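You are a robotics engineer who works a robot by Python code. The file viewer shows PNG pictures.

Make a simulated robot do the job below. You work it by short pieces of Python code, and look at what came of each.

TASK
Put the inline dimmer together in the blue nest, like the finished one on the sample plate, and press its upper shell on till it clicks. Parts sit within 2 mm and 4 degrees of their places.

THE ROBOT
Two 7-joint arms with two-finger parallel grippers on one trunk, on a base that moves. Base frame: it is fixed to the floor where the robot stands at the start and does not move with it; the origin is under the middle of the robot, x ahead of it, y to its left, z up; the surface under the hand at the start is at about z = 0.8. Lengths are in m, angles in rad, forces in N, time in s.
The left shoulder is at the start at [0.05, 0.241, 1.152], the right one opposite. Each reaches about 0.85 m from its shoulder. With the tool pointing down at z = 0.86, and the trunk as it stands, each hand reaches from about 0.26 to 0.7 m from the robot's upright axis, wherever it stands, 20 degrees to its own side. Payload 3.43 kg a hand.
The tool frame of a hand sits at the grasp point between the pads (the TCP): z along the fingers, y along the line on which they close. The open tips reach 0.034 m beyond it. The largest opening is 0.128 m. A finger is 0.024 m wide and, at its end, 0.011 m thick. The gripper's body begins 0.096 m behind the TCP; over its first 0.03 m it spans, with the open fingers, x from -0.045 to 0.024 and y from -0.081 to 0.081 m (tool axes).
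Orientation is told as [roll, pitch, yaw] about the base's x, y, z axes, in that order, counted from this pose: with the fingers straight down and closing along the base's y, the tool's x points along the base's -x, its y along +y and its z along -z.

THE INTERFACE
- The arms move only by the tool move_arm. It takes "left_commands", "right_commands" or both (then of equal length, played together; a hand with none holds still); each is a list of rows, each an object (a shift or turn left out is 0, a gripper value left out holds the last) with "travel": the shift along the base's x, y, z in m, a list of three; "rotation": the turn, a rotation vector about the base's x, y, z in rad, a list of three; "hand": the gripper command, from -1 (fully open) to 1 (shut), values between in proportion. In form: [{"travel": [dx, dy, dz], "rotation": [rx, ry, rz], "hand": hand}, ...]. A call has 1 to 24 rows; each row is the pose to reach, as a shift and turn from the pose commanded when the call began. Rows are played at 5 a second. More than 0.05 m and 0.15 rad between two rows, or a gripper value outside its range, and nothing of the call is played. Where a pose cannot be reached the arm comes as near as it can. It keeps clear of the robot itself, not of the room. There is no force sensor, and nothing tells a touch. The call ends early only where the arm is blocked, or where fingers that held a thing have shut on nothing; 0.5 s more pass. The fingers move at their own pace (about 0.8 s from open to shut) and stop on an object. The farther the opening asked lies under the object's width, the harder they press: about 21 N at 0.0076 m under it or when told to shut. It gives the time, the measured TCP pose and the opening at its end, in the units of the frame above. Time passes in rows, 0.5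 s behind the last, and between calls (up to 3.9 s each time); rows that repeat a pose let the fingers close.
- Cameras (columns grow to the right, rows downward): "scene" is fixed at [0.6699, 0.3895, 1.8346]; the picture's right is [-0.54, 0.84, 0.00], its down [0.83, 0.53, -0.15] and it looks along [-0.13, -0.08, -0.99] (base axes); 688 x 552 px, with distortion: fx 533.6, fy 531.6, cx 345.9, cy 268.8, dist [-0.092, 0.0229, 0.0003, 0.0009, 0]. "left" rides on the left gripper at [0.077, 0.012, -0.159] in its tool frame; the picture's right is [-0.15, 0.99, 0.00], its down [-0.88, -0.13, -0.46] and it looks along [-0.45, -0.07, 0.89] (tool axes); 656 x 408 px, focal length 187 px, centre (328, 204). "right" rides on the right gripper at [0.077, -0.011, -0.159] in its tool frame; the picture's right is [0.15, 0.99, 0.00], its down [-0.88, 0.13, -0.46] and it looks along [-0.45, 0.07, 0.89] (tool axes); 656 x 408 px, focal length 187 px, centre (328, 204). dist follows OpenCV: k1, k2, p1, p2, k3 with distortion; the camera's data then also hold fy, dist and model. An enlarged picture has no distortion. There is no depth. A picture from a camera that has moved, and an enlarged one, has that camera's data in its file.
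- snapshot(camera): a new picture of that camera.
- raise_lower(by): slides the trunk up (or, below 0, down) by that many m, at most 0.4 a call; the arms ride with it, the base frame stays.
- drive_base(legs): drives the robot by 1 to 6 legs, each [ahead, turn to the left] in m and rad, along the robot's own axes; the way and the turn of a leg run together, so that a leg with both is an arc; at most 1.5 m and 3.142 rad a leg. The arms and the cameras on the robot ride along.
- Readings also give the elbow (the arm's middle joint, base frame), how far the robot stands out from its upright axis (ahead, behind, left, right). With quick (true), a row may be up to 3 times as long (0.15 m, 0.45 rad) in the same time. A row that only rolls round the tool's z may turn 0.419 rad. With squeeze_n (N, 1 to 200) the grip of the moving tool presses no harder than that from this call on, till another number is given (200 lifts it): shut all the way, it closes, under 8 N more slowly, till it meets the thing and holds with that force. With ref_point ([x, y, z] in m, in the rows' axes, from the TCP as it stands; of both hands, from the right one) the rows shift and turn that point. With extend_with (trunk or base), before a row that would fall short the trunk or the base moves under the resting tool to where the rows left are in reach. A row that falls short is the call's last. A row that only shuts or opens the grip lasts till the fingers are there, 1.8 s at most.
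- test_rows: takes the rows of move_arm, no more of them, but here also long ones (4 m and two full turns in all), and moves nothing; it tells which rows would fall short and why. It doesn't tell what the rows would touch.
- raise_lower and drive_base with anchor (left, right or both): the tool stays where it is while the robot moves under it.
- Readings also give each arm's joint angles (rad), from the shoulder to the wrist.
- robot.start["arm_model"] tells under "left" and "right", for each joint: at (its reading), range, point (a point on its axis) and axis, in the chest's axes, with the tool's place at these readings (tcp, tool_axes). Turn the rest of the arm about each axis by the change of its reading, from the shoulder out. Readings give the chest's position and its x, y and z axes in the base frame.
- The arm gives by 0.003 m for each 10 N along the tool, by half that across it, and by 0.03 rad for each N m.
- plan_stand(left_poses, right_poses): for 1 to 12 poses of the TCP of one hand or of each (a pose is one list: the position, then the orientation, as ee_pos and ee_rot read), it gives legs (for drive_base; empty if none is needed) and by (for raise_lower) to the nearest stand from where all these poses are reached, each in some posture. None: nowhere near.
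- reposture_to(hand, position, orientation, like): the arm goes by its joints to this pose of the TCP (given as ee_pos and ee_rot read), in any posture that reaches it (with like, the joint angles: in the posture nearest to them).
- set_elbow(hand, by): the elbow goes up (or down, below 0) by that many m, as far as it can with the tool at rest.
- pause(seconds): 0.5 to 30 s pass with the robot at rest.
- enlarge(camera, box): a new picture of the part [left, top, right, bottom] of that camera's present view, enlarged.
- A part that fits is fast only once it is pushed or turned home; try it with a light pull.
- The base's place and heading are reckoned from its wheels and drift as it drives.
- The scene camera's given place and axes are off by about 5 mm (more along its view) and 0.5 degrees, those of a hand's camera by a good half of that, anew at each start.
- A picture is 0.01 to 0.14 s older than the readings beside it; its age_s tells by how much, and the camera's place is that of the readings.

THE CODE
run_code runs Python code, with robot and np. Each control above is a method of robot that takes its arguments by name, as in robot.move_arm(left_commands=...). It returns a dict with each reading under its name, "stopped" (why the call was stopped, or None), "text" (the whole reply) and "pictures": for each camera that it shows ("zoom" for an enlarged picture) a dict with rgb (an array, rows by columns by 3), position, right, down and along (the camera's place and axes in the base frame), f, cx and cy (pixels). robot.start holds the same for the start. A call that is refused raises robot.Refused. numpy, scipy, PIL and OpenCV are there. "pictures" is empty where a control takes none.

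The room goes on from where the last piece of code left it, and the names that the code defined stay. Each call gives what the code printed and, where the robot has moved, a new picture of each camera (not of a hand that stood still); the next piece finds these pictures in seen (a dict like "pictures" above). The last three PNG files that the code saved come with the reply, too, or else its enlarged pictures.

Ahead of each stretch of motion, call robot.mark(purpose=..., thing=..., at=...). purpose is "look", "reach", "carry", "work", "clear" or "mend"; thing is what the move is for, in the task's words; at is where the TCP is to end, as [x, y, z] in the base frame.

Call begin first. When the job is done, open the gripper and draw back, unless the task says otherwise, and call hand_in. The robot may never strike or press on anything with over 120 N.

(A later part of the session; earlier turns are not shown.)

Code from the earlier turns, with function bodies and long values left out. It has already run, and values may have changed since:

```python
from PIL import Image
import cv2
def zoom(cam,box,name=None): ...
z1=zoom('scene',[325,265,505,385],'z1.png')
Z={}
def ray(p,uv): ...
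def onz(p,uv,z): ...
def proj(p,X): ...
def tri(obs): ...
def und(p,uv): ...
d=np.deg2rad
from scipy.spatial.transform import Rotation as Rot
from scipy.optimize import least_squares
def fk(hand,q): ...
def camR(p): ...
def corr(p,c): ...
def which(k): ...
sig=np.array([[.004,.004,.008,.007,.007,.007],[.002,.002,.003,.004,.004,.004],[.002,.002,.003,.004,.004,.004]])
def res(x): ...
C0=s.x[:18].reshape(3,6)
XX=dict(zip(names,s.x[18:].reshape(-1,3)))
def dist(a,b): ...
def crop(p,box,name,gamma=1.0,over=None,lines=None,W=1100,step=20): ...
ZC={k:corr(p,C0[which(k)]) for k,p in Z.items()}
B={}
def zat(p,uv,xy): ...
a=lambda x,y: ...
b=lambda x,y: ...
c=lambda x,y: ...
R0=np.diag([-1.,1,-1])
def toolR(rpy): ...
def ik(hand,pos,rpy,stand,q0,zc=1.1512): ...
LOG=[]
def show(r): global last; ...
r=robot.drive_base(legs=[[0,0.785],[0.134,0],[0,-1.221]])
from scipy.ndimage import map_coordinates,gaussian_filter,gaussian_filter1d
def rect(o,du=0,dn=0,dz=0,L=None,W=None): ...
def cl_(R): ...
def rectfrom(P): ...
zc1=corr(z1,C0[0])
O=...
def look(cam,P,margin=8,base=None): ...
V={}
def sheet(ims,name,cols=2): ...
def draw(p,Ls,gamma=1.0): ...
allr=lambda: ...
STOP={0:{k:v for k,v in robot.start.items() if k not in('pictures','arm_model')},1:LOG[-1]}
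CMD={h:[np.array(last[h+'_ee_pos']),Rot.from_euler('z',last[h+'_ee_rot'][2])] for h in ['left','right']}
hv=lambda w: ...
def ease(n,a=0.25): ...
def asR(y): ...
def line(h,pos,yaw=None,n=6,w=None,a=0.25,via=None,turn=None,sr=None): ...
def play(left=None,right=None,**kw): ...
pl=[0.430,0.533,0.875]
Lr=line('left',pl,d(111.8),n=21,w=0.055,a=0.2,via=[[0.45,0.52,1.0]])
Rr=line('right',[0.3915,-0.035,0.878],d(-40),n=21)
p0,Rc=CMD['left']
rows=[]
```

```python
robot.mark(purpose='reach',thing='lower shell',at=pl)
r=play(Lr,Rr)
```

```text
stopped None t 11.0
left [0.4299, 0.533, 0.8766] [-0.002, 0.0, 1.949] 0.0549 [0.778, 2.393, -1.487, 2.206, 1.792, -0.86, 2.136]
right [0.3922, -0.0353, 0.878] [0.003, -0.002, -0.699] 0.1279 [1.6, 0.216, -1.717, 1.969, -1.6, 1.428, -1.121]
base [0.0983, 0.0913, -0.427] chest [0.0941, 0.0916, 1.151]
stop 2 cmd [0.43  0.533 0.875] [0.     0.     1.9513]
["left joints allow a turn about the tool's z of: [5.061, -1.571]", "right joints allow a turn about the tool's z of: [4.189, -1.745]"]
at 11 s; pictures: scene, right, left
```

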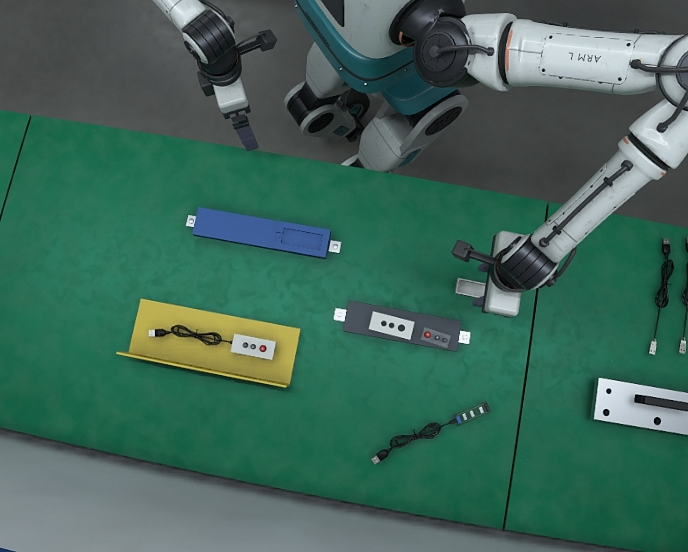

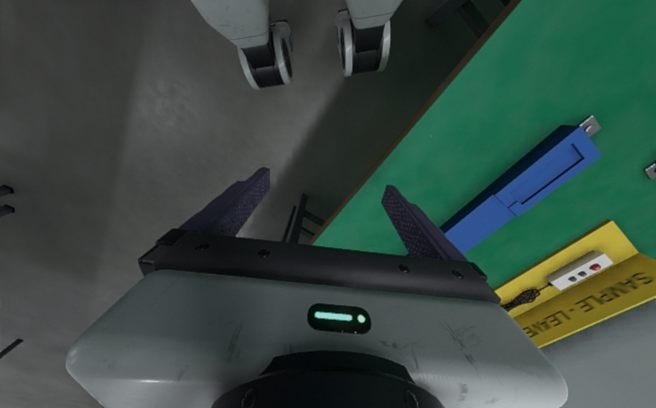

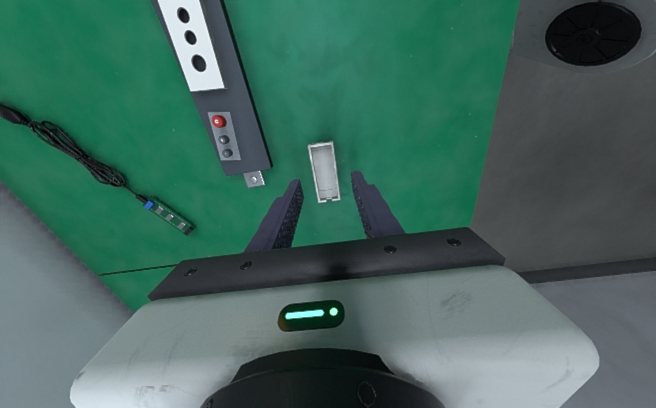

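```python
for k in ['low','key','up','board']: V[('left',2,k)]=look('left',rect(O[k]),base=seen['left'],margin=5)
V[('left',2,'hank')]=zoom('left',[10,100,160,200])
for k in ['nest','samp']: V[('right',2,k)]=look('right',rect(O[k]),base=seen['right'],margin=5)
for k,z in [('low','low'),('key','key'),('up','up'),('nest','nest'),('samp','samp'),('board','board2')]: V[('scene',0,k)]=Z[z]
V[('left',0,'low')]=Z['Llow'];V[('left',0,'tray')]=Z['Ltray'];V[('right',0,'low')]=Z['Rlow'];V[('right',0,'nest')]=Z['Rnest'];V[('right',0,'key')]=Z['Rtray'];V[('right',0,'board')]=Z['Rboard']
def chan(p,ch):
    im=p['rgb'].astype(float)
    return {'r':im[...,0],'b':im[...,2],'g':im[...,1],'y':im.mean(2)}[ch]
def samp(I,uv): return map_coordinates(I,[uv[...,1]-0.5,uv[...,0]-0.5],order=1,mode='nearest')
def edge(I,a,b,nrm,rng=3,t0=0.06,t1=0.94,thr=1.2):
    # finds where I drops along nrm; returns two points on the fitted line
    L=np.linalg.norm(b-a);N=max(6,int(L*(t1-t0)/2));t=np.linspace(t0,t1,N);P=a+t[:,None]*(b-a)
    ok=(P[:,0]>4)&(P[:,1]>4)&(P[:,0]<I.shape[1]-4)&(P[:,1]<I.shape[0]-4)
    s=np.arange(-rng,rng+.01,0.125);Q=P[:,None]+s[None,:,None]*nrm
    G=samp(I,Q-0.5*nrm)-samp(I,Q+0.5*nrm);G=gaussian_filter1d(G,3,axis=1,mode='nearest');j=G.argmax(1);g=G.max(1)
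    ok&=(j>0)&(j<len(s)-1)&(g>thr)
    if ok.sum()<max(4,0.25*N): return None
    t_,o=t[ok],s[j][ok];best=None;rs=np.random.RandomState(0)
    for _ in range(60):
        i1,i2=rs.choice(len(t_),2,replace=False)
        k=(o[i2]-o[i1])/(t_[i2]-t_[i1]);inl=np.abs(o-(o[i1]+k*(t_-t_[i1])))<0.45
        if best is None or inl.sum()>best.sum(): best=inl
    if best.sum()<max(4,0.25*N): return None
    c=np.polyfit(t_[best],o[best],1);tt=np.percentile(t_[best],[10,90])
    return a+tt[:,None]*(b-a)+np.polyval(c,tt)[:,None]*nrm
def quad(p,P,ch='r',pol=1,search=0,rng=3,edges=(0,1,2,3),uv=None,tr=None):
    I=gaussian_filter(chan(p,ch),0.7);uv=proj(p,P) if uv is None else np.array(uv,float);c=uv.mean(0);E=[]
    pol=[pol]*4 if np.isscalar(pol) else pol
    for i in range(4):
        a,b=uv[i],uv[(i+1)%4];n=np.array([(b-a)[1],-(b-a)[0]]);n/=np.linalg.norm(n)
        if n@(a-c)<0:n=-n
        E.append((a,b,n*pol[i]))
    sh=np.zeros(2)
    if search:
        I2=gaussian_filter(I,1.0);g=np.arange(-search,search+1);S=np.stack(np.meshgrid(g,g),-1).reshape(-1,2);sc=0
        for i in edges:
            a,b,n=E[i];Q=a+np.linspace(.05,.95,24)[:,None]*(b-a);Q=Q[None]+S[:,None]
            sc=sc+np.sqrt(np.maximum(0,samp(I2,Q-n)-samp(I2,Q+n))).mean(1)
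        sh=S[np.argmax(sc)]
    out={}
    for i in edges:
        a,b,n=E[i];e=edge(I,a+sh,b+sh,n,rng,*((tr or {}).get(i,(0.06,0.94))))
        if e is not None: out[i]=e
    return out
CH={'low':'r','key':'r','up':'r','samp':'b','nest':'b','sw1':'r','sw3':'r'}
CI={'scene':0,'left':1,'right':2}
OB={}
for key,p in V.items():
    cam,s,k=key
    objs={'board':['sw1','sw3'],'tray':['key','up'] if s==0 else [],'hank':[]}.get(k,[k])
    if key==('right',1,'samp'): continue
    for o in objs: OB[(key,o)]=quad(corr(p,C0[CI[cam]]),rect(O[o]),CH[o],search=0 if s==0 else 32,rng=4)
def drawobs(key,Ls=(),p=None,gamma=0.8):
    im=draw(p or V[key],Ls,gamma)
    for (kk,o),e in OB.items():
        if kk==key:
            for i,q in e.items(): cv2.polylines(im,[np.round((q-0.5)*16).astype(np.int32)],False,(255,0,255),1,cv2.LINE_AA,4)
    cv2.putText(im,str(key),(5,15),0,0.5,(255,255,0),1);return im
print({k:list(v) for k,v in OB.items()})
sheet([drawobs(k) for k in V if k[1]==2 and k[2]!='hank'],'z1.png')
Image.fromarray(draw(V[('left',2,'hank')],[],0.6)).save('z2.png')
```

```text
{(('left', 1, 'nest'), 'nest'): [0, 1, 2, 3], (('left', 1, 'board'), 'sw1'): [0, 1, 2, 3], (('left', 1, 'board'), 'sw3'): [0, 1, 2, 3], (('left', 1, 'samp'), 'samp'): [0, 1, 2, 3], (('right', 1, 'nest'), 'nest'): [0, 1, 2, 3], (('right', 1, 'board'), 'sw1'): [0, 1, 2, 3], (('right', 1, 'board'), 'sw3'): [0, 1, 2, 3], (('right', 1, 'low'), 'low'): [0, 1, 2, 3], (('left', 1, 'up'), 'up'): [0, 1, 2, 3], (('left', 1, 'key'), 'key'): [0, 1, 2, 3], (('right', 1, 'up'), 'up'): [0, 1, 2, 3], (('right', 1, 'key'), 'key'): [0, 1, 2, 3], (('left', 2, 'low'), 'low'): [0, 1, 2, 3], (('left', 2, 'key'), 'key'): [0, 1, 2], (('left', 2, 'up'), 'up'): [0, 1, 2], (('left', 2, 'board'), 'sw1'): [0, 1, 2, 3], (('left', 2, 'board'),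 'sw3'): [0, 1, 2, 3], (('right', 2, 'nest'), 'nest'): [0, 1, 2], (('right', 2, 'samp'), 'samp'): [0, 2, 3], (('scene', 0, 'low'), 'low'): [0, 1, 2, 3], (('scene', 0, 'key'), 'key'): [0, 1, 2, 3], (('scene', 0, 'up'), 'up'): [0, 1, 2, 3], (('scene', 0, 'nest'), 'nest'): [0, 1, 2, 3], (('scene', 0, 'samp'), 'samp'): [0, 1, 2, 3], (('scene', 0, 'board'), 'sw1'): [0, 1, 2, 3], (('scene', 0, 'board'), 'sw3'): [0, 1, 2, 3], (('left', 0, 'low'), 'low'): [0, 1, 2, 3], (('left', 0, 'tray'), 'key'): [0, 1, 2, 3], (('left', 0, 'tray'), 'up'): [0, 1, 2, 3], (('right', 0, 'low'), 'low'): [0, 1, 2, 3], (('right', 0, 'nest'), 'nest'): [0, 2, 3], (('right', 0, 'key'), 'key'): [0, 1, 2, 3], (('right', 0, 'board'), 'sw1'): [0, 1, 2, 3], (('right', 0, 'board'), 'sw3'): [0, 1, 2, 3]}
at 11 s; pictures: z1.png, z2.png
```

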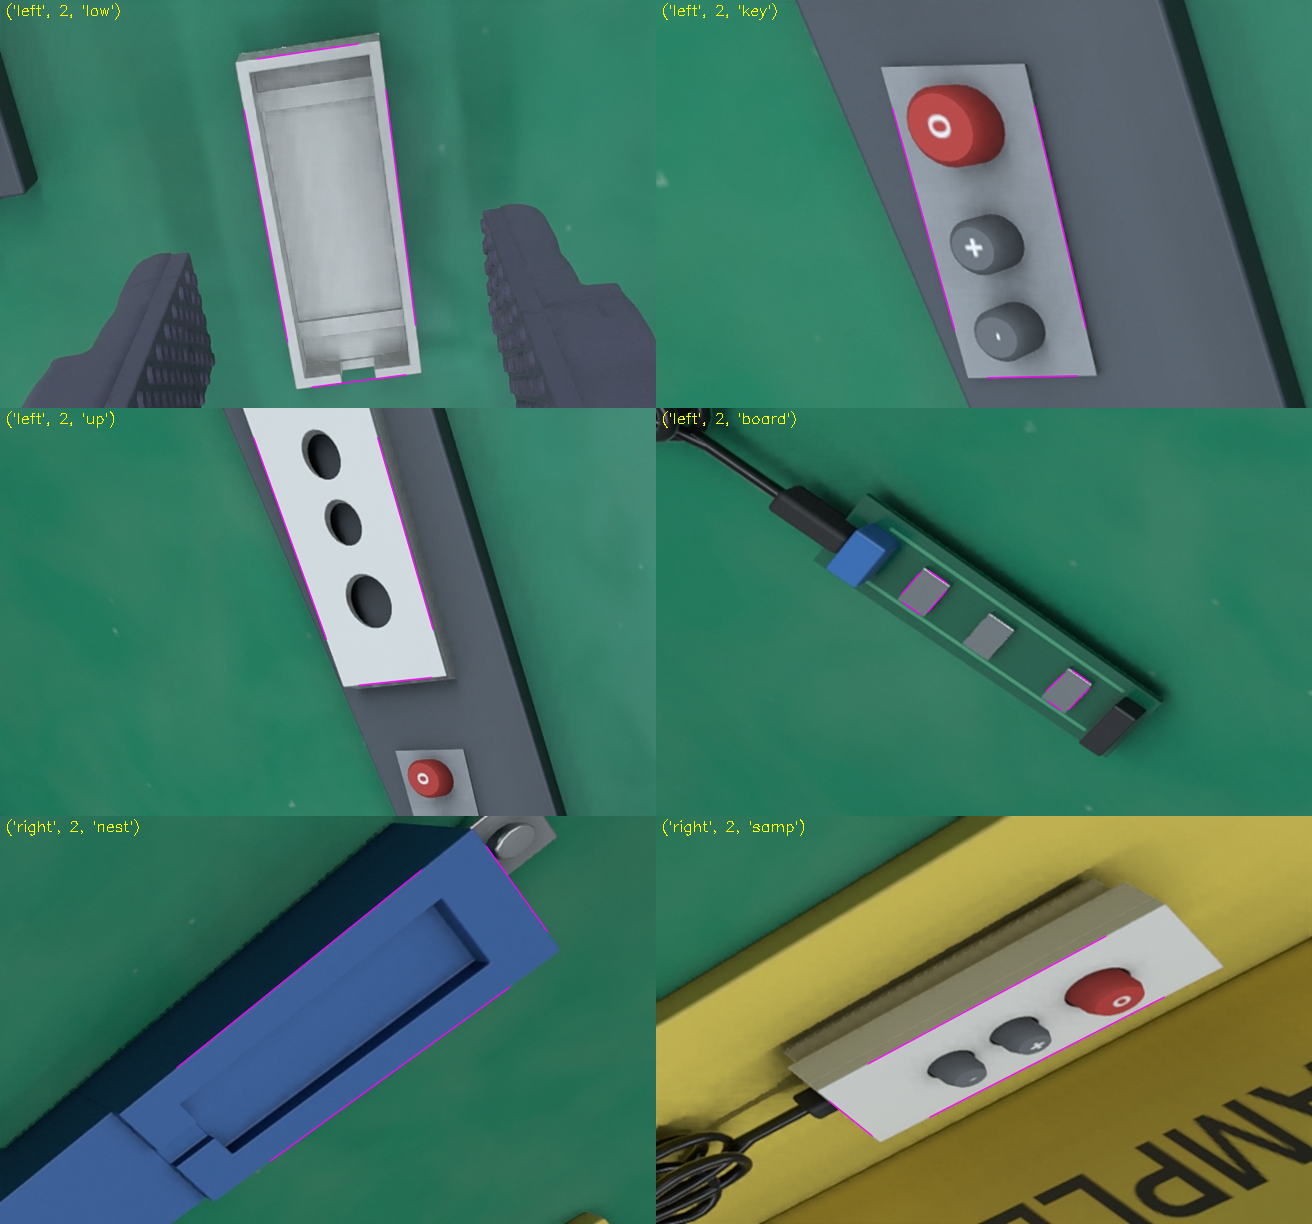

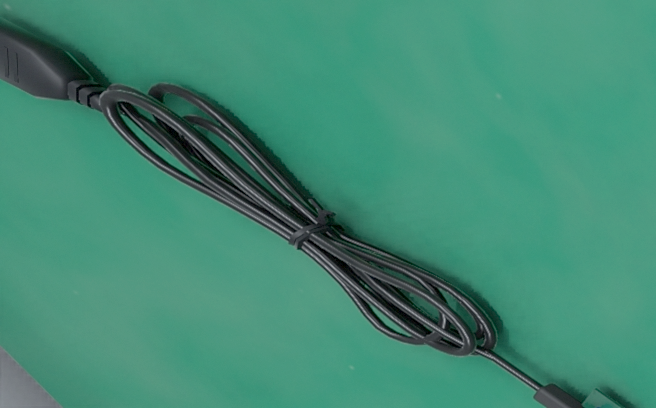

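```python
def nomM(s):
    r=np.array([-0.147*s,0.989,0]);al=np.array([-0.451,-0.067*s,0.890]);r/=np.linalg.norm(r);al-=r*(al@r);al/=np.linalg.norm(al)
    return np.array([0.0772,0.0114*s,-0.1588]),np.stack([r,np.cross(al,r),al],1)
NM={'left':nomM(1),'right':nomM(-1)}
def toolmeas(cam,s):
    p=[V[k] for k in V if k[:2]==(cam,s)][0];t,Rm=NM[cam]
    R1=camR(p)@Rm.T;p1=p['position']-R1@t
    R2=toolR(STOP[s][cam+'_ee_rot']);p2=np.array(STOP[s][cam+'_ee_pos'])
    return (p1+p2)/2,Rot.from_matrix([R1,R2]).mean().as_matrix()
def mount(cam,m): t,Rm=NM[cam];return t+m[:3],Rot.from_rotvec(m[3:]).as_matrix()@Rm
def withpose(p,pos,R):
    q=dict(p);q['position']=pos;q['right'],q['down'],q['along']=R.T;return q
def linres(uv,e):
    r=[]
    for i,q in e.items():
        a,b=uv[i],uv[(i+1)%4];t=(b-a)/np.linalg.norm(b-a);r+=list((q-a)@[t[1],-t[0]])
    return r
PAR={'scene':C0[0].copy(),'mleft':np.zeros(6),'mright':np.zeros(6),'base0':np.zeros(3)}
SIG={'scene':sig[0],'mleft':np.array([.002,.002,.003,.004,.004,.004]),'mright':np.array([.002,.002,.003,.004,.004,.004]),'base0':np.array([.01,.01,.02])}
for o in CH: PAR[o]=O[o].copy()
TM={}
FING=[('LfL',(314,142),1,-1),('LfL',(348,251),-1,-1),('LfR',(240,131),1,1),('LfR',(240,250),-1,1)]
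def toolpose(cam,s,P):
    p,R=TM[(cam,s)];e=P[(cam,s)];p=p+e[:3];R=Rot.from_rotvec(e[3:]).as_matrix()@R
    if s==0: Rb=Rot.from_euler('z',P['base0'][2]).as_matrix();p=Rb@p+np.r_[P['base0'][:2],0];R=Rb@R
    return p,R
def campose(cam,s,P):
    if cam=='scene': q=corr(Z['low'],P['scene']);return q['position'],camR(q)
    p,R=toolpose(cam,s,P);t,Rm=mount(cam,P['m'+cam]);return p+R@t,R@Rm
def reg():
    for (cam,s,_) in V:
        if cam!='scene' and (cam,s) not in TM:
            TM[(cam,s)]=toolmeas(cam,s);PAR[(cam,s)]=np.zeros(6);SIG[(cam,s)]=np.array([.0004]*3+[.0011]*3)
def cv(key): reg();return withpose(V[key],*campose(key[0],key[1],PAR))
def BA():
    reg();keys=list(PAR);ix=np.cumsum([0]+[len(PAR[k]) for k in keys])
    un=lambda x:{k:x[ix[i]:ix[i+1]] for i,k in enumerate(keys)}
    def f(x,rep=False):
        P=un(x);r=[P[k]/SIG[k] for k in SIG];cp={};ro=[]
        for (key,o),e in OB.items():
            if key[:2] not in cp: cp[key[:2]]=campose(key[0],key[1],P)
            rr=np.array(linres(proj(withpose(V[key],*cp[key[:2]]),rect(P[o])),e))
            if rep and len(rr) and np.abs(rr).max()>1.2: print(key,o,list(e),np.round(rr,1))
            ro.append(rr/0.5)
        ro=np.concatenate(ro);ro=np.sign(ro)*np.sqrt(2*np.log1p(ro**2/2))
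        for k,uv,sx,sy in FING:
            r.append((proj(withpose(Z[k],*mount('left',P['mleft'])),[sx*0.0114,sy*0.064,0.034])[0]-uv)/2.5)
        return np.concatenate(r+[ro])
    s=least_squares(f,np.concatenate([PAR[k] for k in keys]),x_scale=0.001,max_nfev=60)
    PAR.update(un(s.x));f(s.x,True);sd=un(np.sqrt(np.diag(np.linalg.pinv(s.jac.T@s.jac))))
    for k in keys: print(k,PAR[k],'sd',np.round(sd[k][:4]*1000,2))
BA()
for k,uv,sx,sy in FING: print(onz(withpose(Z[k],*mount('left',PAR['mleft'])),uv,0.034))
```

```text
('right', 1, 'board') sw1 [0, 1, 2, 3] [ 1.9  1.8 -0.   0.2  0.3  0.3  0.   0.1]
('right', 1, 'board') sw3 [0, 1, 2, 3] [1.6 1.6 0.  0.1 0.4 0.4 0.2 0.1]
('right', 2, 'samp') samp [0, 2, 3] [ 0.8 -1.7  2.2 -0.2 -0.3  0.3]
('right', 0, 'board') sw1 [0, 1, 2, 3] [ 2.1  2.1 -0.   0.2  0.3  0.1  0.1 -0. ]
('right', 0, 'board') sw3 [0, 1, 2, 3] [ 2.   1.9 -0.1 -0.   0.3  0.3  0.1  0.2]
scene [ 0.0009  0.0027  0.0082  0.0041 -0.0037 -0.0073] sd [1.55 1.83 1.19 1.86]
mleft [-0.0032  0.0009 -0.0012 -0.0015  0.0045 -0.0001] sd [0.36 0.31 0.6  1.  ]
mright [ 0.0013  0.0007 -0.0017  0.0001 -0.0026  0.0044] sd [0.83 0.8  0.79 0.98]
base0 [0.0013 0.001  0.0036] sd [0.7  0.72 0.97]
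low [0.432  0.5331 0.8071 1.9457 0.0761 0.03  ] sd [0.38 0.43 0.98 1.75]
key [0.5537 0.5153 0.8099 1.8232 0.0523 0.0242] sd [0.37 0.38 0.98 1.92]
up [0.5802 0.4323 0.816  1.89   0.081  0.0349] sd [0.35 0.32 0.97 1.78]
samp [0.7557 0.235  0.816  1.9627 0.0806 0.0348] sd [0.6  0.51 1.05 2.  ]
nest [0.533  0.1972 0.816  1.9641 0.1035 0.0558] sd [0.45 0.43 1.   1.73]
sw1 [0.6501 0.6405 0.8023 2.5162 0.0058 0.0119] sd [0.54 0.6  1.01 6.53]
sw3 [0.6225 0.6605 0.8022 2.5159 0.0058 0.0119] sd [0.53 0.62 1.01 6.6 ]
('left', 1) [ 0.     -0.      0.0004 -0.0002  0.0004  0.0003] sd [0.34 0.34 0.33 0.91]
('right', 1) [ 0.0002  0.0002  0.0002  0.0009 -0.0011 -0.0008] sd [0.31 0.32 0.33 0.8 ]
('left', 2) [ 0.     -0.0004 -0.0002  0.0001  0.0002  0.0002] sd [0.36 0.36 0.34 0.98]
('right', 2) [-0.0003  0.0001 -0.0002 -0.0009  0.0006  0.0005] sd [0.32 0.35 0.36 0.97]
('left', 0) [-0.0002  0.0002 -0.0003  0.0003  0.0006 -0.0005] sd [0.36 0.36 0.32 0.99]
('right', 0) [ 0.0002 -0.0002  0.0001 -0.0003  0.0005 -0.0001] sd [0.36 0.36 0.32 0.8 ]
[ 0.0116 -0.0641  0.034 ]
[-0.0111 -0.0641  0.034 ]
[0.0116 0.0644 0.034 ]
[-0.0112  0.0641  0.034 ]
at 11 s; pictures: none, as the robot has not moved
```

```python
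def mini(p,c,r=20,W=400,gamma=0.5):
    crop(p,[c[0]-r,c[1]-r,c[0]+r,c[1]+r],'t.jpg',gamma,W=W,step=10);return np.array(Image.open('t.jpg'))
p=V[('left',2,'low')]
sheet([mini(Z['LfL'],(314,142)),mini(Z['LfR'],(240,131)),mini(p,(188,253)),mini(p,(484,211))],'z1.png')
print(crop(V[('right',2,'samp')],[100,40,600,350],'z2.png',0.8,W=1250))
print(crop(V[('right',2,'nest')],[90,50,590,400],'z3.png',0.7,W=1250))
```

```text
2.5
2.5
at 11 s; pictures: z1.png, z2.png, z3.png
```

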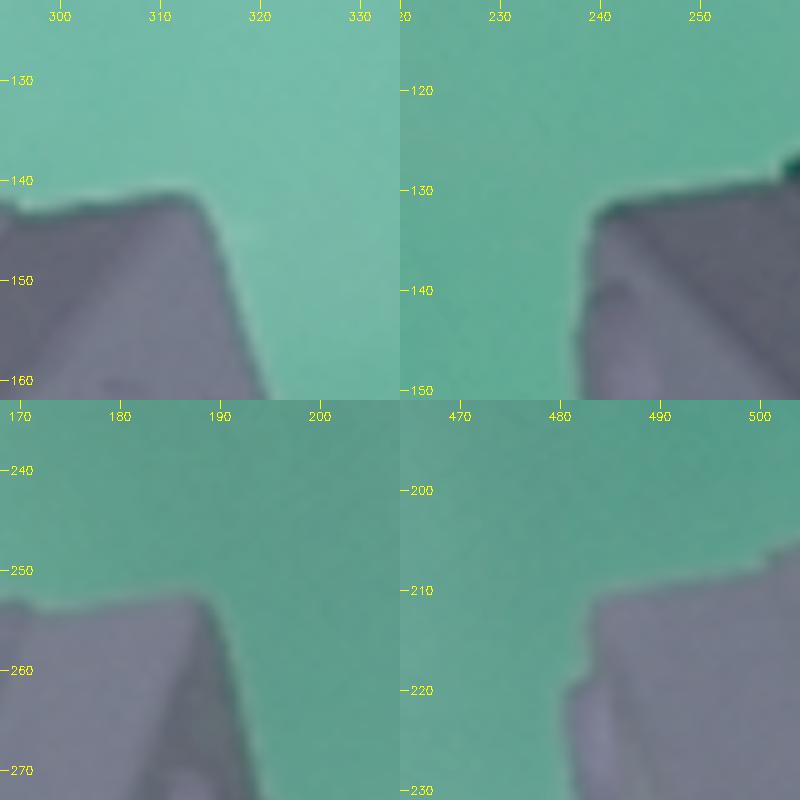

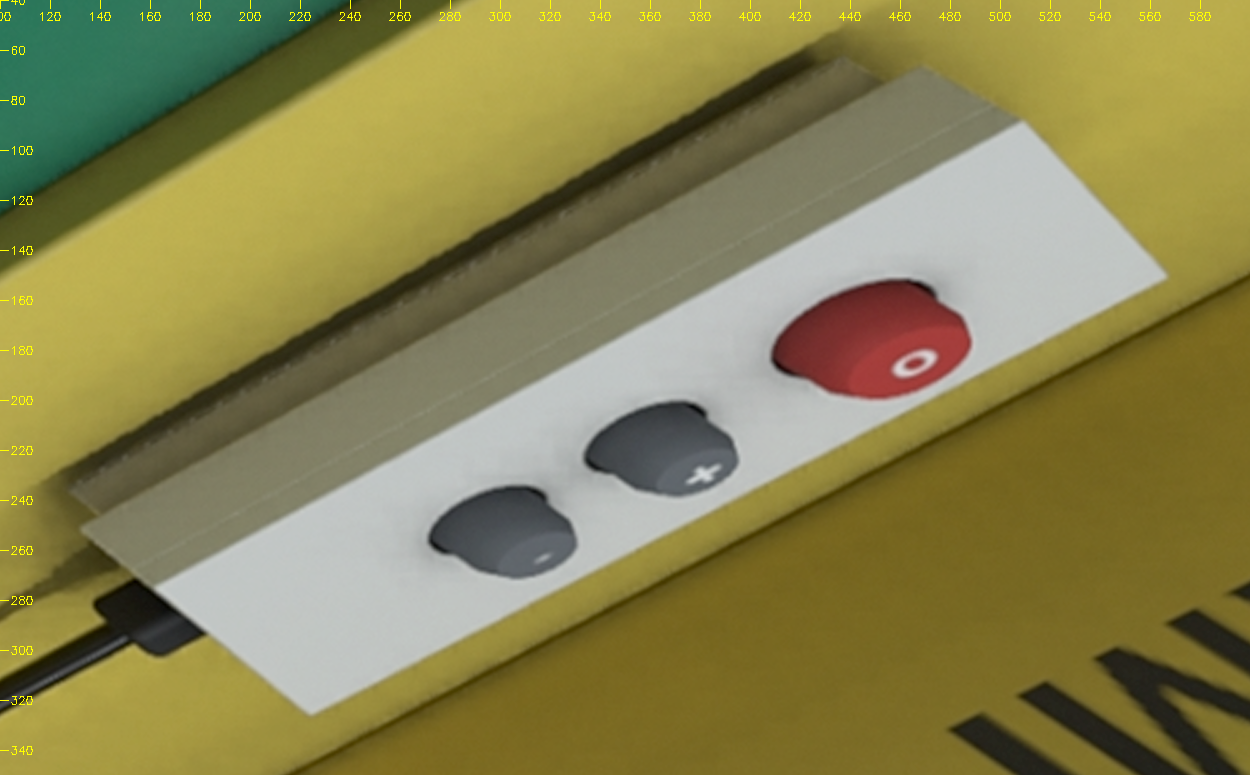

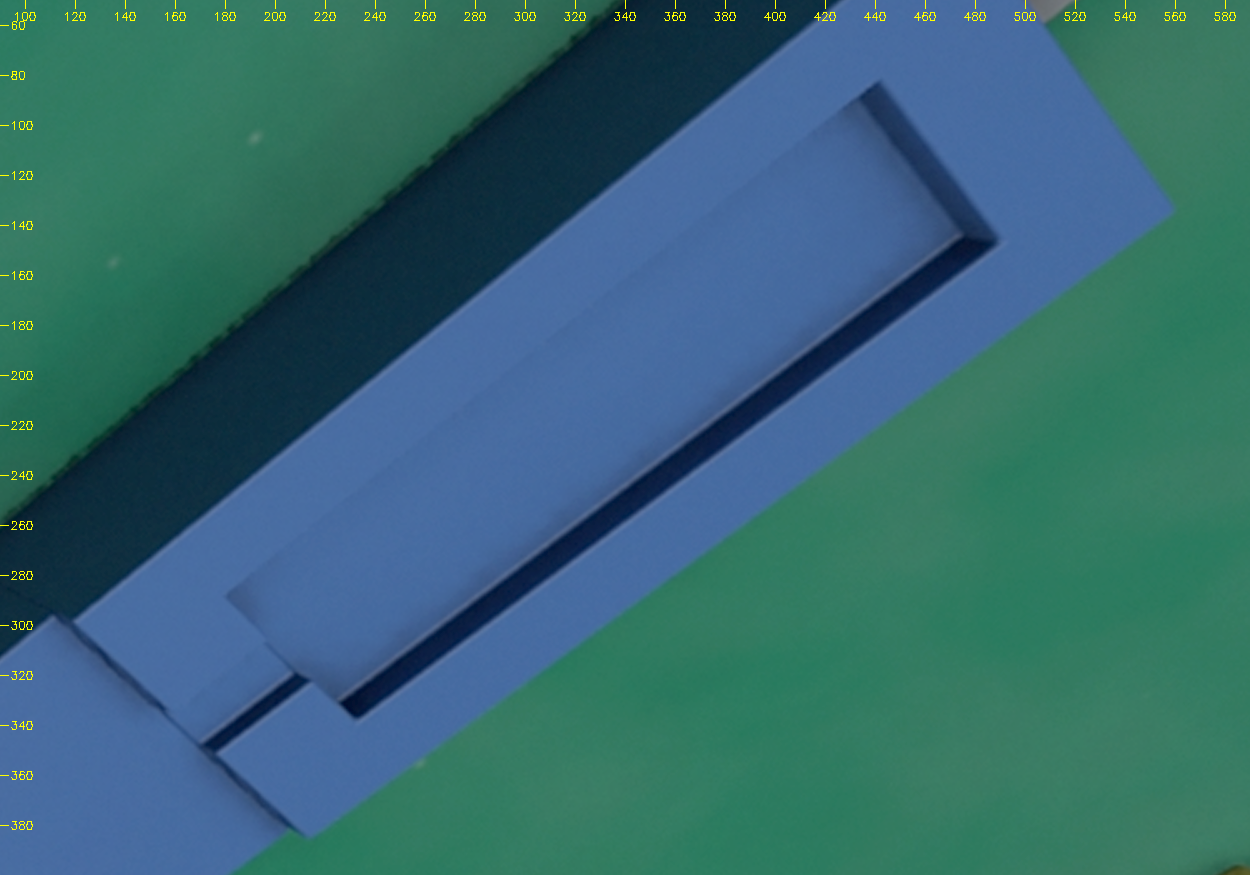

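```python
ML=mount('left',PAR['mleft'])
for p,uv in [(Z['LfL'],(314.3,141.3)),(Z['LfR'],(239.3,131.3)),(V[('left',2,'low')],(189,252.3)),(V[('left',2,'low')],(483.3,210.7))]: print(onz(withpose(p,*ML),uv,0.034)*1000)
def loc(o,X):
    u=np.array([np.cos(o[3]),np.sin(o[3]),0]);n=np.array([u[1],-u[0],0]);D=np.array(X)-o[:3];return np.round(1000*np.array([D@u,D@n,D[...,2]]).T,2)
a=lambda x,y:(100+x/2.5,40+y/2.5);b=lambda x,y:(90+x/2.5,50+y/2.5)
p=cv(('right',2,'samp'));zt=PAR['samp'][2]
X=onz(p,a(1025,120),zt);print(loc(PAR['samp'],X),'skirt',zat(p,a(921,66),X),'plate',zat(p,a(992,103),X))
X=onz(p,a(155,586),zt);print(loc(PAR['samp'],X),'skirt',zat(p,a(81,529),X))
print(loc(PAR['samp'],onz(p,a(1168,277),zt)),loc(PAR['samp'],onz(p,a(311,715),zt)))
Rl=rect(PAR['samp'],L=.076,W=.030);print('lower bottom',zat(p,a(69,490),Rl[0]),zat(p,a(841,58),Rl[1]))
for nm,u1,u2 in [('red',(914,363),(439.5,296)),('plus',(704,474),(343.5,280)),('minus',(543,558),(268.5,265))]:
    X,e=tri([(p,a(*u1)),(cv(('scene',0,'samp')),u2)]);print(nm,loc(PAR['samp'],X),e)
p=cv(('right',2,'nest'));zt=PAR['nest'][2]
for uv in [(225,596),(881,80),(1000,241),(357,720)]: print('pocket',loc(PAR['nest'],onz(p,b(*uv),zt)))
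X=onz(p,b(1000,241),zt);print('floor',zat(p,b(964,233),X))
X=onz(p,b(74,624),zt);print('shelf',zat(p,b(53,616),X))
X=onz(p,b(216,754),zt);print('slot',zat(p,b(200,744),X))
p=cv(('right',1,'low'))
X=onz(p,(181,1062-816),PAR['low'][2]);print('low',loc(PAR['low'],X),zat(p,(142,1069-816),X))
for nm,u1,u2,u3,u4 in [('red',(939-656,126),(260,244),(290,238.5),(304,223)),('plus',(974-656,247.5),(370,279),(340,173.5),(373.5,189)),('minus',(998.5-656,336.5),(457.5,307),(381.5,120),(431.5,161))]:
    X,e=tri([(cv(('left',2,'key')),u1),(cv(('scene',0,'key')),u2),(cv(('left',1,'key')),u3),(cv(('right',1,'key')),u4)]);print(nm,loc(PAR['key'],X),e)
print('spot',tri([(cv(('left',2,'low')),(442,148)),(cv(('scene',0,'low')),(294,137)),(cv(('right',0,'low')),(257,112))]))
print('spot',tri([(cv(('right',2,'nest')),b(255,138)),(cv(('scene',0,'nest')),(375,86))]))
print('tool now',toolpose('left',2,PAR)[0])
```

```text
[ 11.7027 -64.024   34.    ]
[11.5534 64.2449 34.    ]
[ 11.6885 -27.8812  34.    ]
[11.5818 28.075  34.    ]
[ 40.82 -16.42   0.  ] skirt (np.float64(0.8082), np.float64(0.08)) plate (np.float64(0.8136), np.float64(0.04))
[-40.07 -18.08   0.  ] skirt (np.float64(0.8085), np.float64(0.09))
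[40.69 18.55  0.  ] [-40.11  16.87   0.  ]
lower bottom (np.float64(0.8034), np.float64(0.25)) (np.float64(0.8038), np.float64(0.17))
red [19.27 -0.03  5.02] [np.float64(0.1), np.float64(0.1)]
plus [0.28 0.35 4.87] [np.float64(0.1), np.float64(0.1)]
minus [-14.77   0.18   4.86] [np.float64(0.0), np.float64(0.0)]
pocket [-38.93 -15.4    0.  ]
pocket [ 38.58 -15.37   0.  ]
pocket [38.35 15.24  0.  ]
pocket [-38.65  15.53   0.  ]
floor (np.float64(0.8125), np.float64(0.08))
shelf (np.float64(0.8129), np.float64(0.33))
slot (np.float64(0.8134), np.float64(0.11))
low [-37.93 -14.97   0.  ] (np.float64(0.7973), np.float64(0.19))
red [-17.34  -0.02   8.91] [np.float64(0.1), np.float64(0.1), np.float64(0.1), np.float64(0.1)]
plus [ 1.77 -0.3   8.76] [np.float64(0.1), np.float64(0.1), np.float64(0.0), np.float64(0.1)]
minus [16.92 -0.5   8.96] [np.float64(0.1), np.float64(0.1), np.float64(0.1), np.float64(0.3)]
spot (array([0.4122, 0.5128, 0.7963]), [np.float64(0.1), np.float64(0.0), np.float64(0.1)])
spot (array([0.4872, 0.1809, 0.7962]), [np.float64(0.1), np.float64(0.1)])
tool now [0.4296 0.5336 0.8756]
at 11 s; pictures: none, as the robot has not moved
```

```python
FING2=[(Z['LfL'],(314.3,141.3),1,-1,0.128),(Z['LfR'],(239.3,131.3),1,1,0.128),(V[('left',2,'low')],(189,252.3),1,-1,0.055),(V[('left',2,'low')],(483.3,210.7),1,1,0.055),(Z['LfL'],(348,251),-1,-1,0.128),(Z['LfR'],(240,250),-1,1,0.128)]
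PAR['fing']=np.array([0.0115,0.0005])
OB.pop((('right',2,'samp'),'samp'))
for k in [(('right',1,'board'),'sw1'),(('right',1,'board'),'sw3'),(('right',0,'board'),'sw1'),(('right',0,'board'),'sw3')]: OB[k].pop(0,None)
def BA(verbose=True):
    reg();keys=list(PAR);ix=np.cumsum([0]+[len(PAR[k]) for k in keys])
    un=lambda x:{k:x[ix[i]:ix[i+1]] for i,k in enumerate(keys)}
    def f(x,rep=False):
        P=un(x);r=[P[k]/SIG[k] for k in SIG];cp={};ro=[]
        for (key,o),e in OB.items():
            if key[:2] not in cp: cp[key[:2]]=campose(key[0],key[1],P)
            rr=np.array(linres(proj(withpose(V[key],*cp[key[:2]]),rect(P[o])),e))
            if rep and len(rr) and np.abs(rr).max()>1.2: print(key,o,list(e),np.round(rr,1))
            ro.append(rr/0.5)
        ro=np.concatenate(ro);ro=np.sign(ro)*np.sqrt(2*np.log1p(ro**2/2))
        M=mount('left',P['mleft'])
        for p,uv,sx,sy,w in FING2:
            r.append((proj(withpose(p,*M),[sx*P['fing'][0],sy*(w/2+P['fing'][1]),0.034])[0]-uv)/(0.5 if sx>0 else 2))
        return np.concatenate(r+[ro])
    s=least_squares(f,np.concatenate([PAR[k] for k in keys]),x_scale=0.001,max_nfev=60)
    PAR.update(un(s.x));f(s.x,True);sd=un(np.sqrt(np.diag(np.linalg.pinv(s.jac.T@s.jac))))
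    for k in keys:
        if verbose or isinstance(k,str): print(k,PAR[k],'sd',np.round(sd[k][:4]*1000,2))
BA()
print('tool now',toolpose('left',2,PAR)[0],CMD['left'][0])
```

```text
scene [ 0.0009  0.0026  0.0072  0.0044 -0.0037 -0.0082] sd [1.68 1.92 1.13 1.92]
mleft [-0.0025  0.0008 -0.003  -0.0014  0.0039 -0.0011] sd [0.33 0.24 0.44 0.99]
mright [ 0.0008  0.0011 -0.0035 -0.     -0.0019  0.0034] sd [0.72 0.82 0.68 0.99]
base0 [0.0016 0.0007 0.0034] sd [0.68 0.67 0.97]
low [0.4319 0.5327 0.8093 1.9466 0.076  0.0299] sd [0.34 0.4  0.87 1.37]
key [0.5535 0.515  0.8121 1.8239 0.0522 0.0242] sd [0.34 0.37 0.86 1.6 ]
up [0.5801 0.4322 0.8182 1.8908 0.0809 0.0348] sd [0.35 0.31 0.86 1.43]
samp [0.7554 0.2354 0.8188 1.9639 0.0805 0.0347] sd [0.57 0.46 1.11 1.72]
nest [0.5331 0.1973 0.8182 1.9648 0.1034 0.0557] sd [0.4  0.43 0.9  1.35]
sw1 [0.6497 0.6401 0.8046 2.5169 0.0058 0.0118] sd [0.46 0.57 0.9  6.42]
sw3 [0.6221 0.6601 0.8045 2.5165 0.0058 0.0118] sd [0.44 0.6  0.9  6.51]
('left', 1) [ 0.0001 -0.0002  0.0004 -0.0002 -0.      0.0002] sd [0.33 0.32 0.34 0.92]
('right', 1) [ 0.0003  0.0002  0.0002  0.0006 -0.0012 -0.0009] sd [0.32 0.33 0.33 0.8 ]
('left', 2) [-0.0002 -0.0002 -0.      0.0001  0.0002  0.    ] sd [0.34 0.33 0.34 0.99]
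('right', 2) [-0.0003  0.0002 -0.0002 -0.0003  0.0008  0.0005] sd [0.34 0.36 0.36 0.98]
('left', 0) [-0.0001  0.0002 -0.0004  0.0004  0.0007 -0.0005] sd [0.36 0.36 0.32 0.98]
('right', 0) [ 0.0001 -0.0002  0.0001 -0.0004  0.0003  0.0001] sd [0.36 0.36 0.33 0.81]
fing [0.0115 0.0007] sd [0.14 0.12]
tool now [0.4294 0.5337 0.8757] [0.43  0.533 0.875]
at 11 s; pictures: none, as the robot has not moved
```

```python
g=[0.4325,0.5320,0.8374]
robot.mark(purpose='reach',thing='lower shell',at=g)
rows=line('left',g,1.9475,n=5,a=0.4)
rows.append(dict(rows[-1],hand=1))
r=play(rows,squeeze_n=18)
V[('left',3,'low')]=look('left',rect(PAR['low']),margin=4)
Image.fromarray(draw(cv(('left',3,'low')),[cl_(rect(PAR['low']))],0.7)).resize((1312,816),Image.BICUBIC).save('z1.png')
```

```text
stopped None t 13.7
left [0.432, 0.5316, 0.8385] [0.002, 0.001, 1.948] 0.029 [0.749, 2.293, -1.567, 2.18, 1.693, -0.759, 2.213]
right [0.3923, -0.0352, 0.8783] [0.003, -0.002, -0.699] 0.1279 [1.6, 0.216, -1.717, 1.969, -1.6, 1.428, -1.121]
base [0.0983, 0.0913, -0.427] chest [0.0941, 0.0915, 1.151]
stop 3 cmd [0.4325 0.532  0.8374] [0.     0.     1.9475]
["left joints allow a turn about the tool's z of: [5.236, -1.571]"]
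at 14 s; pictures: scene, left, z1.png
```

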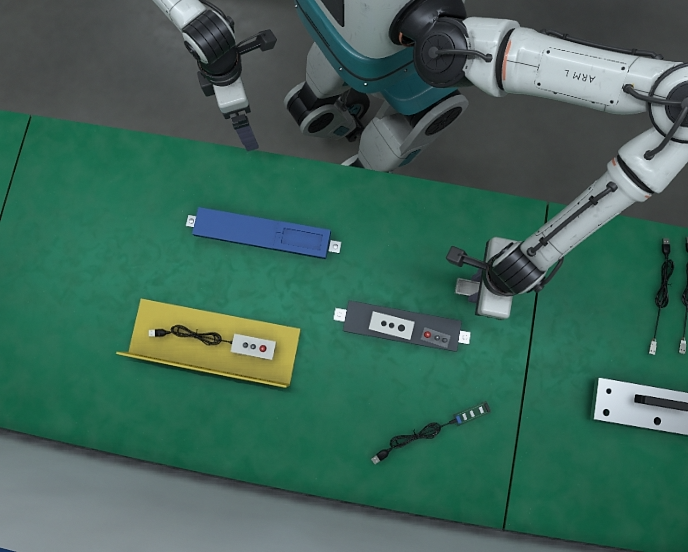

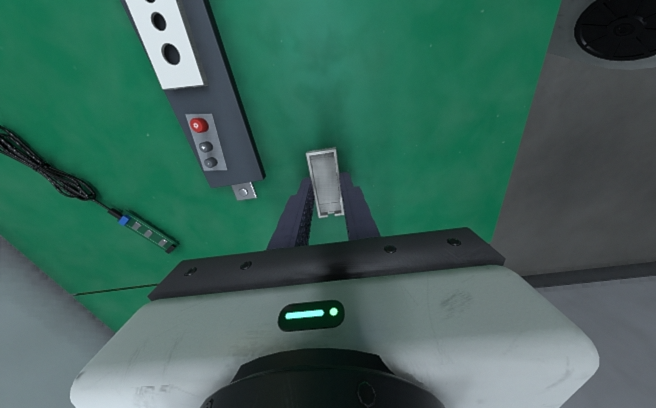

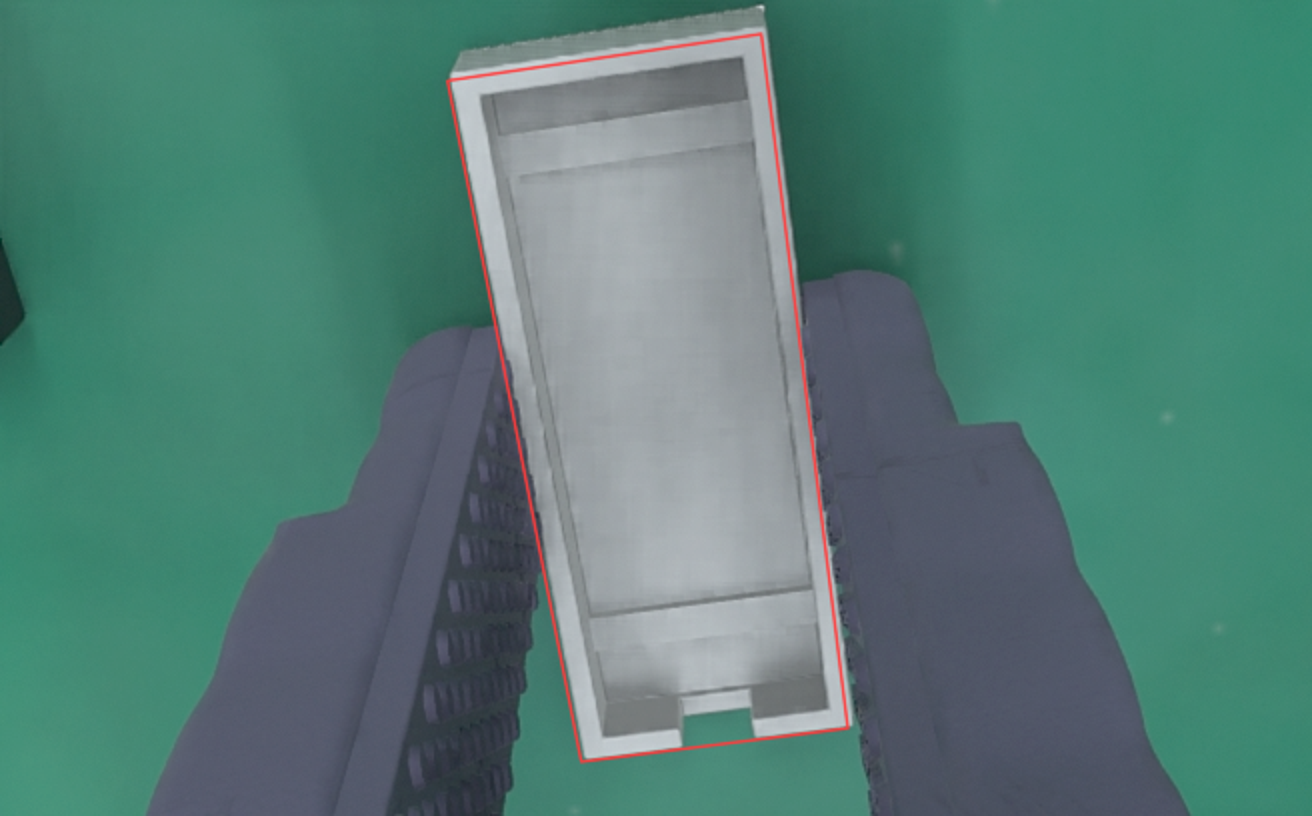

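```python
for k in ['key','up']:
    V[('left',3,k)]=look('left',rect(PAR[k]),margin=5);OB[(('left',3,k),k)]=quad(cv(('left',3,k)),rect(PAR[k]),CH[k],search=12,rng=4)
V[('left',3,'board')]=look('left',rect(O['board']),margin=8)
g=[0.5334,0.1970,0.863]
robot.mark(purpose='carry',thing='lower shell',at=[0.5334,0.197,0.853])
p0=CMD['left'][0]
rows=line('left',g,turn=1.9648-np.pi-1.9475,n=24,a=0.2,via=[p0+[0,0,0.085],np.array(g)+[0,0,0.06]],sr=ease(24,0.12))
print(np.round([r_['travel']+[r_['rotation'][2]] for r_ in rows],3)[[0,1,2,3,4,5,11,18,19,20,21,22,23]])
r=play(rows)
V[('left',4,'nest')]=look('left',rect(PAR['nest']),margin=4)
RB=[490,120,610,215]
pr=zoom('right',RB)
Image.fromarray(draw(cv(('left',4,'nest')),[cl_(rect(PAR['nest']))],0.8)).resize((1312,816),Image.BICUBIC).save('z1.png')
Image.fromarray(draw(pr,[],0.8)).resize((1312,816),Image.BICUBIC).save('z2.png')
```

```text
[[ 0.    -0.     0.001 -0.026]
 [ 0.    -0.     0.005 -0.103]
 [ 0.001 -0.002  0.012 -0.231]
 [ 0.002 -0.007  0.02  -0.379]
 [ 0.005 -0.017  0.03  -0.527]
 [ 0.009 -0.031  0.039 -0.675]
 [ 0.05  -0.167  0.067 -1.562]
 [ 0.096 -0.318  0.047 -2.597]
 [ 0.099 -0.328  0.04  -2.745]
 [ 0.1   -0.333  0.034 -2.893]
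 [ 0.101 -0.335  0.029 -3.022]
 [ 0.101 -0.335  0.027 -3.099]
 [ 0.101 -0.335  0.026 -3.124]]
stopped None t 18.9
left [0.5328, 0.1969, 0.8644] [-0.001, 0.004, -1.177] 0.029 [0.829, 1.107, -0.908, 2.201, 1.309, -1.733, 0.22]
right [0.3923, -0.0352, 0.8783] [0.003, -0.002, -0.699] 0.1279 [1.6, 0.216, -1.717, 1.969, -1.6, 1.428, -1.121]
base [0.0983, 0.0913, -0.427] chest [0.0941, 0.0915, 1.1512]
stop 4 cmd [0.5334 0.197  0.863 ] [ 0.      0.     -1.1768]
["left joints allow a turn about the tool's z of: [3.142, -2.793]"]
at 19 s; pictures: scene, left, z1.png, z2.png
```

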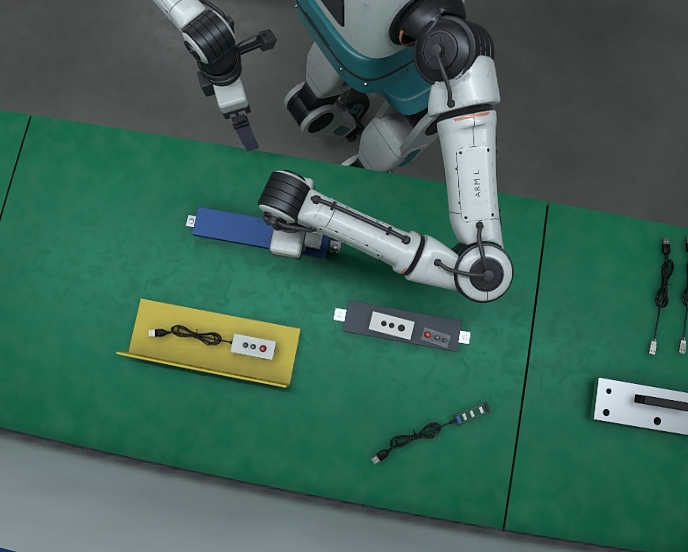

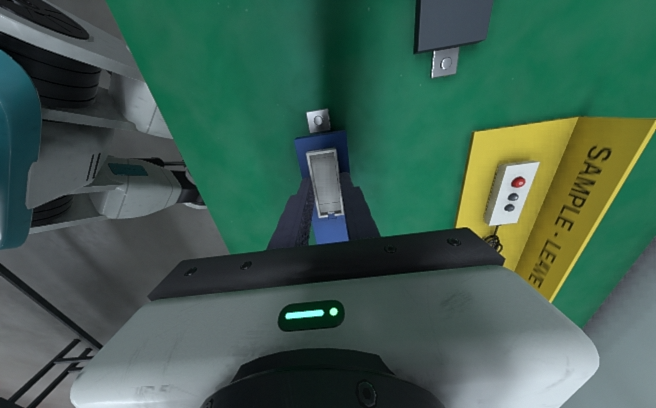

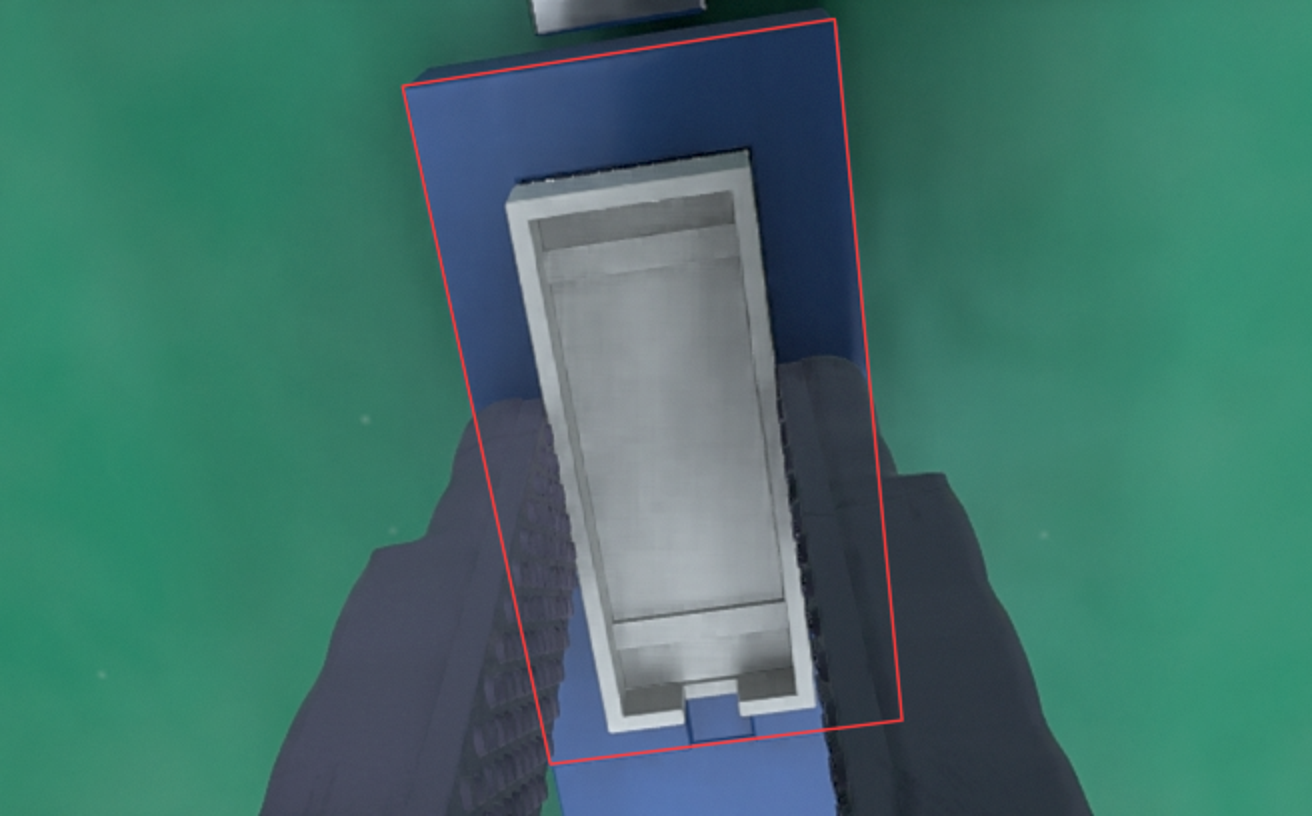

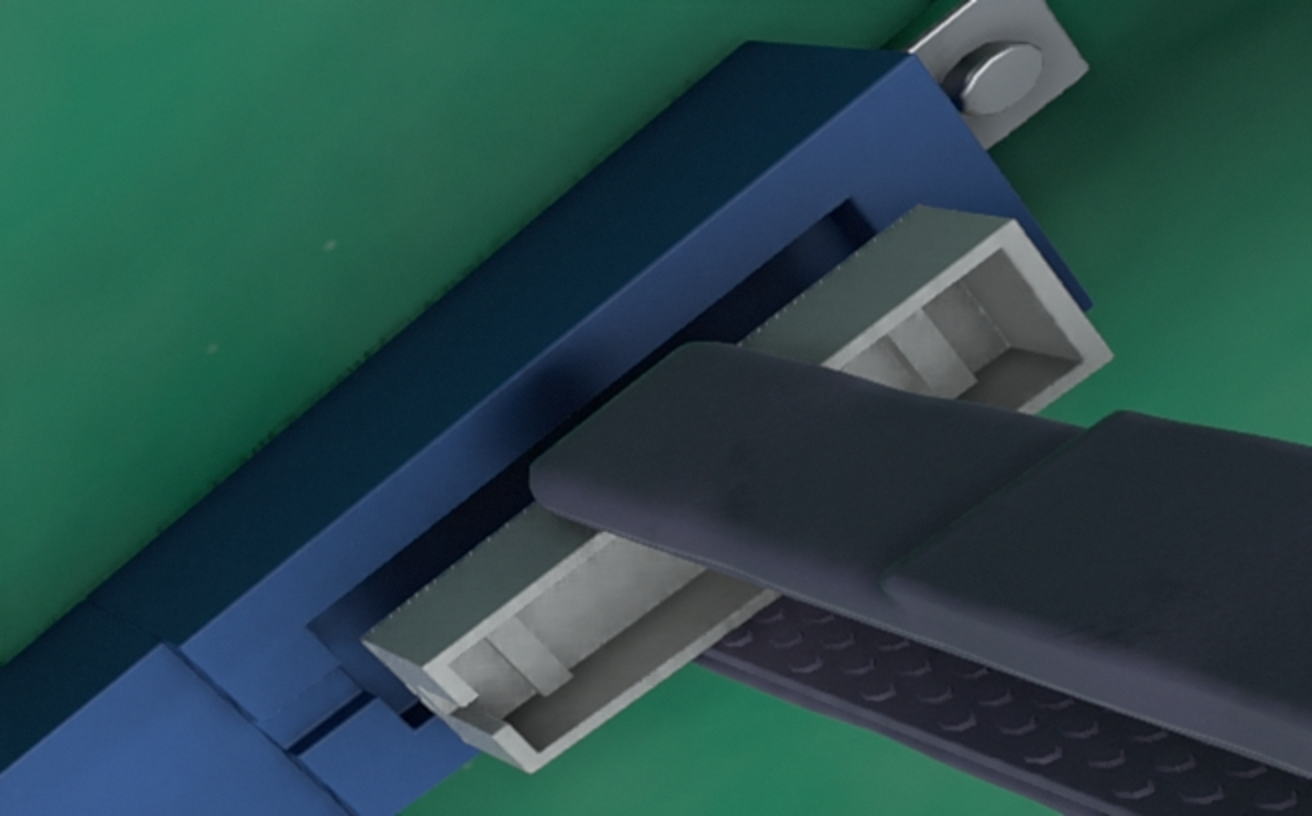

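```python
def meas(key,o,ch='r',init=None,**kw):
    if init is not None and o not in PAR: PAR[o]=np.array(init,float)
    OB[(key,o)]=quad(cv(key),rect(PAR[o]),ch,**kw);return list(OB[(key,o)])
V[('right',2,'n4')]=pr
print(meas(('right',2,'n4'),'nest','b',edges=(0,1,2),tr={2:(0.86,0.99)}))
print(meas(('left',4,'nest'),'nest','g',pol=-1,edges=(0,2),tr={0:(0.62,0.98),2:(0.02,0.38)}))
OB[(('left',4,'nest'),'nest')].update(quad(cv(('left',4,'nest')),rect(PAR['nest']),'b',edges=(1,),tr={1:(0.02,0.5)}))
V[('left',4,'samp')]=look('left',rect(PAR['samp']),margin=4);print(meas(('left',4,'samp'),'samp','b',search=10))
V[('left',4,'low')]=look('left',rect(np.r_[0.533,0.197,0.835,1.9648,.076,.03]),margin=4)
print(meas(('left',4,'low'),'low4',init=[0.533,0.197,0.835,1.9648,.076,.03],search=10))
print(meas(('right',2,'n4'),'low4',uv=np.array([(424,667),(1013,219),(1113,356),(530,773)])/2))
BA(False)
print('rel',loc(PAR['nest'],PAR['low4'][:3]),np.rad2deg(PAR['low4'][3]-PAR['nest'][3]))
for s in (2,3,4): p_,R_=toolpose('left',s,PAR);print(s,p_,p_-STOP[s]['cmd']['left'][0],(Rot.from_matrix(R_@R0)*STOP[s]['cmd']['left'][1].inv()).as_rotvec())
sheet([drawobs(k) for k in [('right',2,'n4'),('left',4,'nest'),('left',4,'low'),('left',4,'samp')]],'z1.png')
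```

```text
[0, 1, 2]
[0, 2]
[0, 1, 2, 3]
[0, 1, 2, 3]
[0, 1, 2, 3]
('right', 2, 'n4') nest [0, 1, 2] [ 1.2  1.8 -1.9 -0.4 -0.4 -0.4]
('left', 4, 'samp') samp [0, 1, 2, 3] [ 1.  -0.4 -0.3 -0.2  1.3 -0.5 -0.3 -0.1]
scene [ 0.0005  0.0018  0.0073  0.0037 -0.0036 -0.0079] sd [1.56 1.83 0.96 1.81]
mleft [-0.0022  0.0007 -0.003  -0.002   0.0024 -0.0016] sd [0.27 0.2  0.41 0.84]
mright [ 0.0006  0.0011 -0.0035 -0.0003 -0.0023  0.0032] sd [0.6  0.7  0.62 0.97]
base0 [0.0014 0.0006 0.0029] sd [0.62 0.63 0.94]
low [0.4321 0.5323 0.8096 1.9464 0.076  0.0299] sd [0.25 0.31 0.7  1.27]
key [0.5536 0.5146 0.8124 1.8238 0.0522 0.0241] sd [0.26 0.28 0.69 1.35]
up [0.5802 0.4318 0.8186 1.8906 0.0808 0.0348] sd [0.25 0.23 0.69 1.3 ]
samp [0.7554 0.235  0.8194 1.9623 0.0804 0.0347] sd [0.43 0.35 0.73 1.58]
nest [0.5331 0.197  0.8185 1.9642 0.1034 0.0557] sd [0.27 0.32 0.72 1.23]
sw1 [0.6498 0.6397 0.8049 2.5166 0.0058 0.0118] sd [0.38 0.45 0.73 6.39]
sw3 [0.6222 0.6597 0.8049 2.5161 0.0058 0.0118] sd [0.36 0.47 0.73 6.5 ]
fing [0.0116 0.0008] sd [0.13 0.11]
low4 [0.5327 0.1978 0.8352 1.9673 0.076  0.0301] sd [0.28 0.33 0.7  1.72]
rel [ 0.86 -0.05 16.67] 0.17623752137025828
2 [0.4295 0.5334 0.8759] [-0.0005  0.0004  0.0009] [-0.0001 -0.0014 -0.0023]
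3 [0.4315 0.5327 0.8381] [-0.001   0.0007  0.0007] [0.     0.0016 0.0015]
4 [0.5331 0.1973 0.8635] [-0.0003  0.0003  0.0005] [0.0019 0.0018 0.0029]
at 19 s; pictures: z1.png
```

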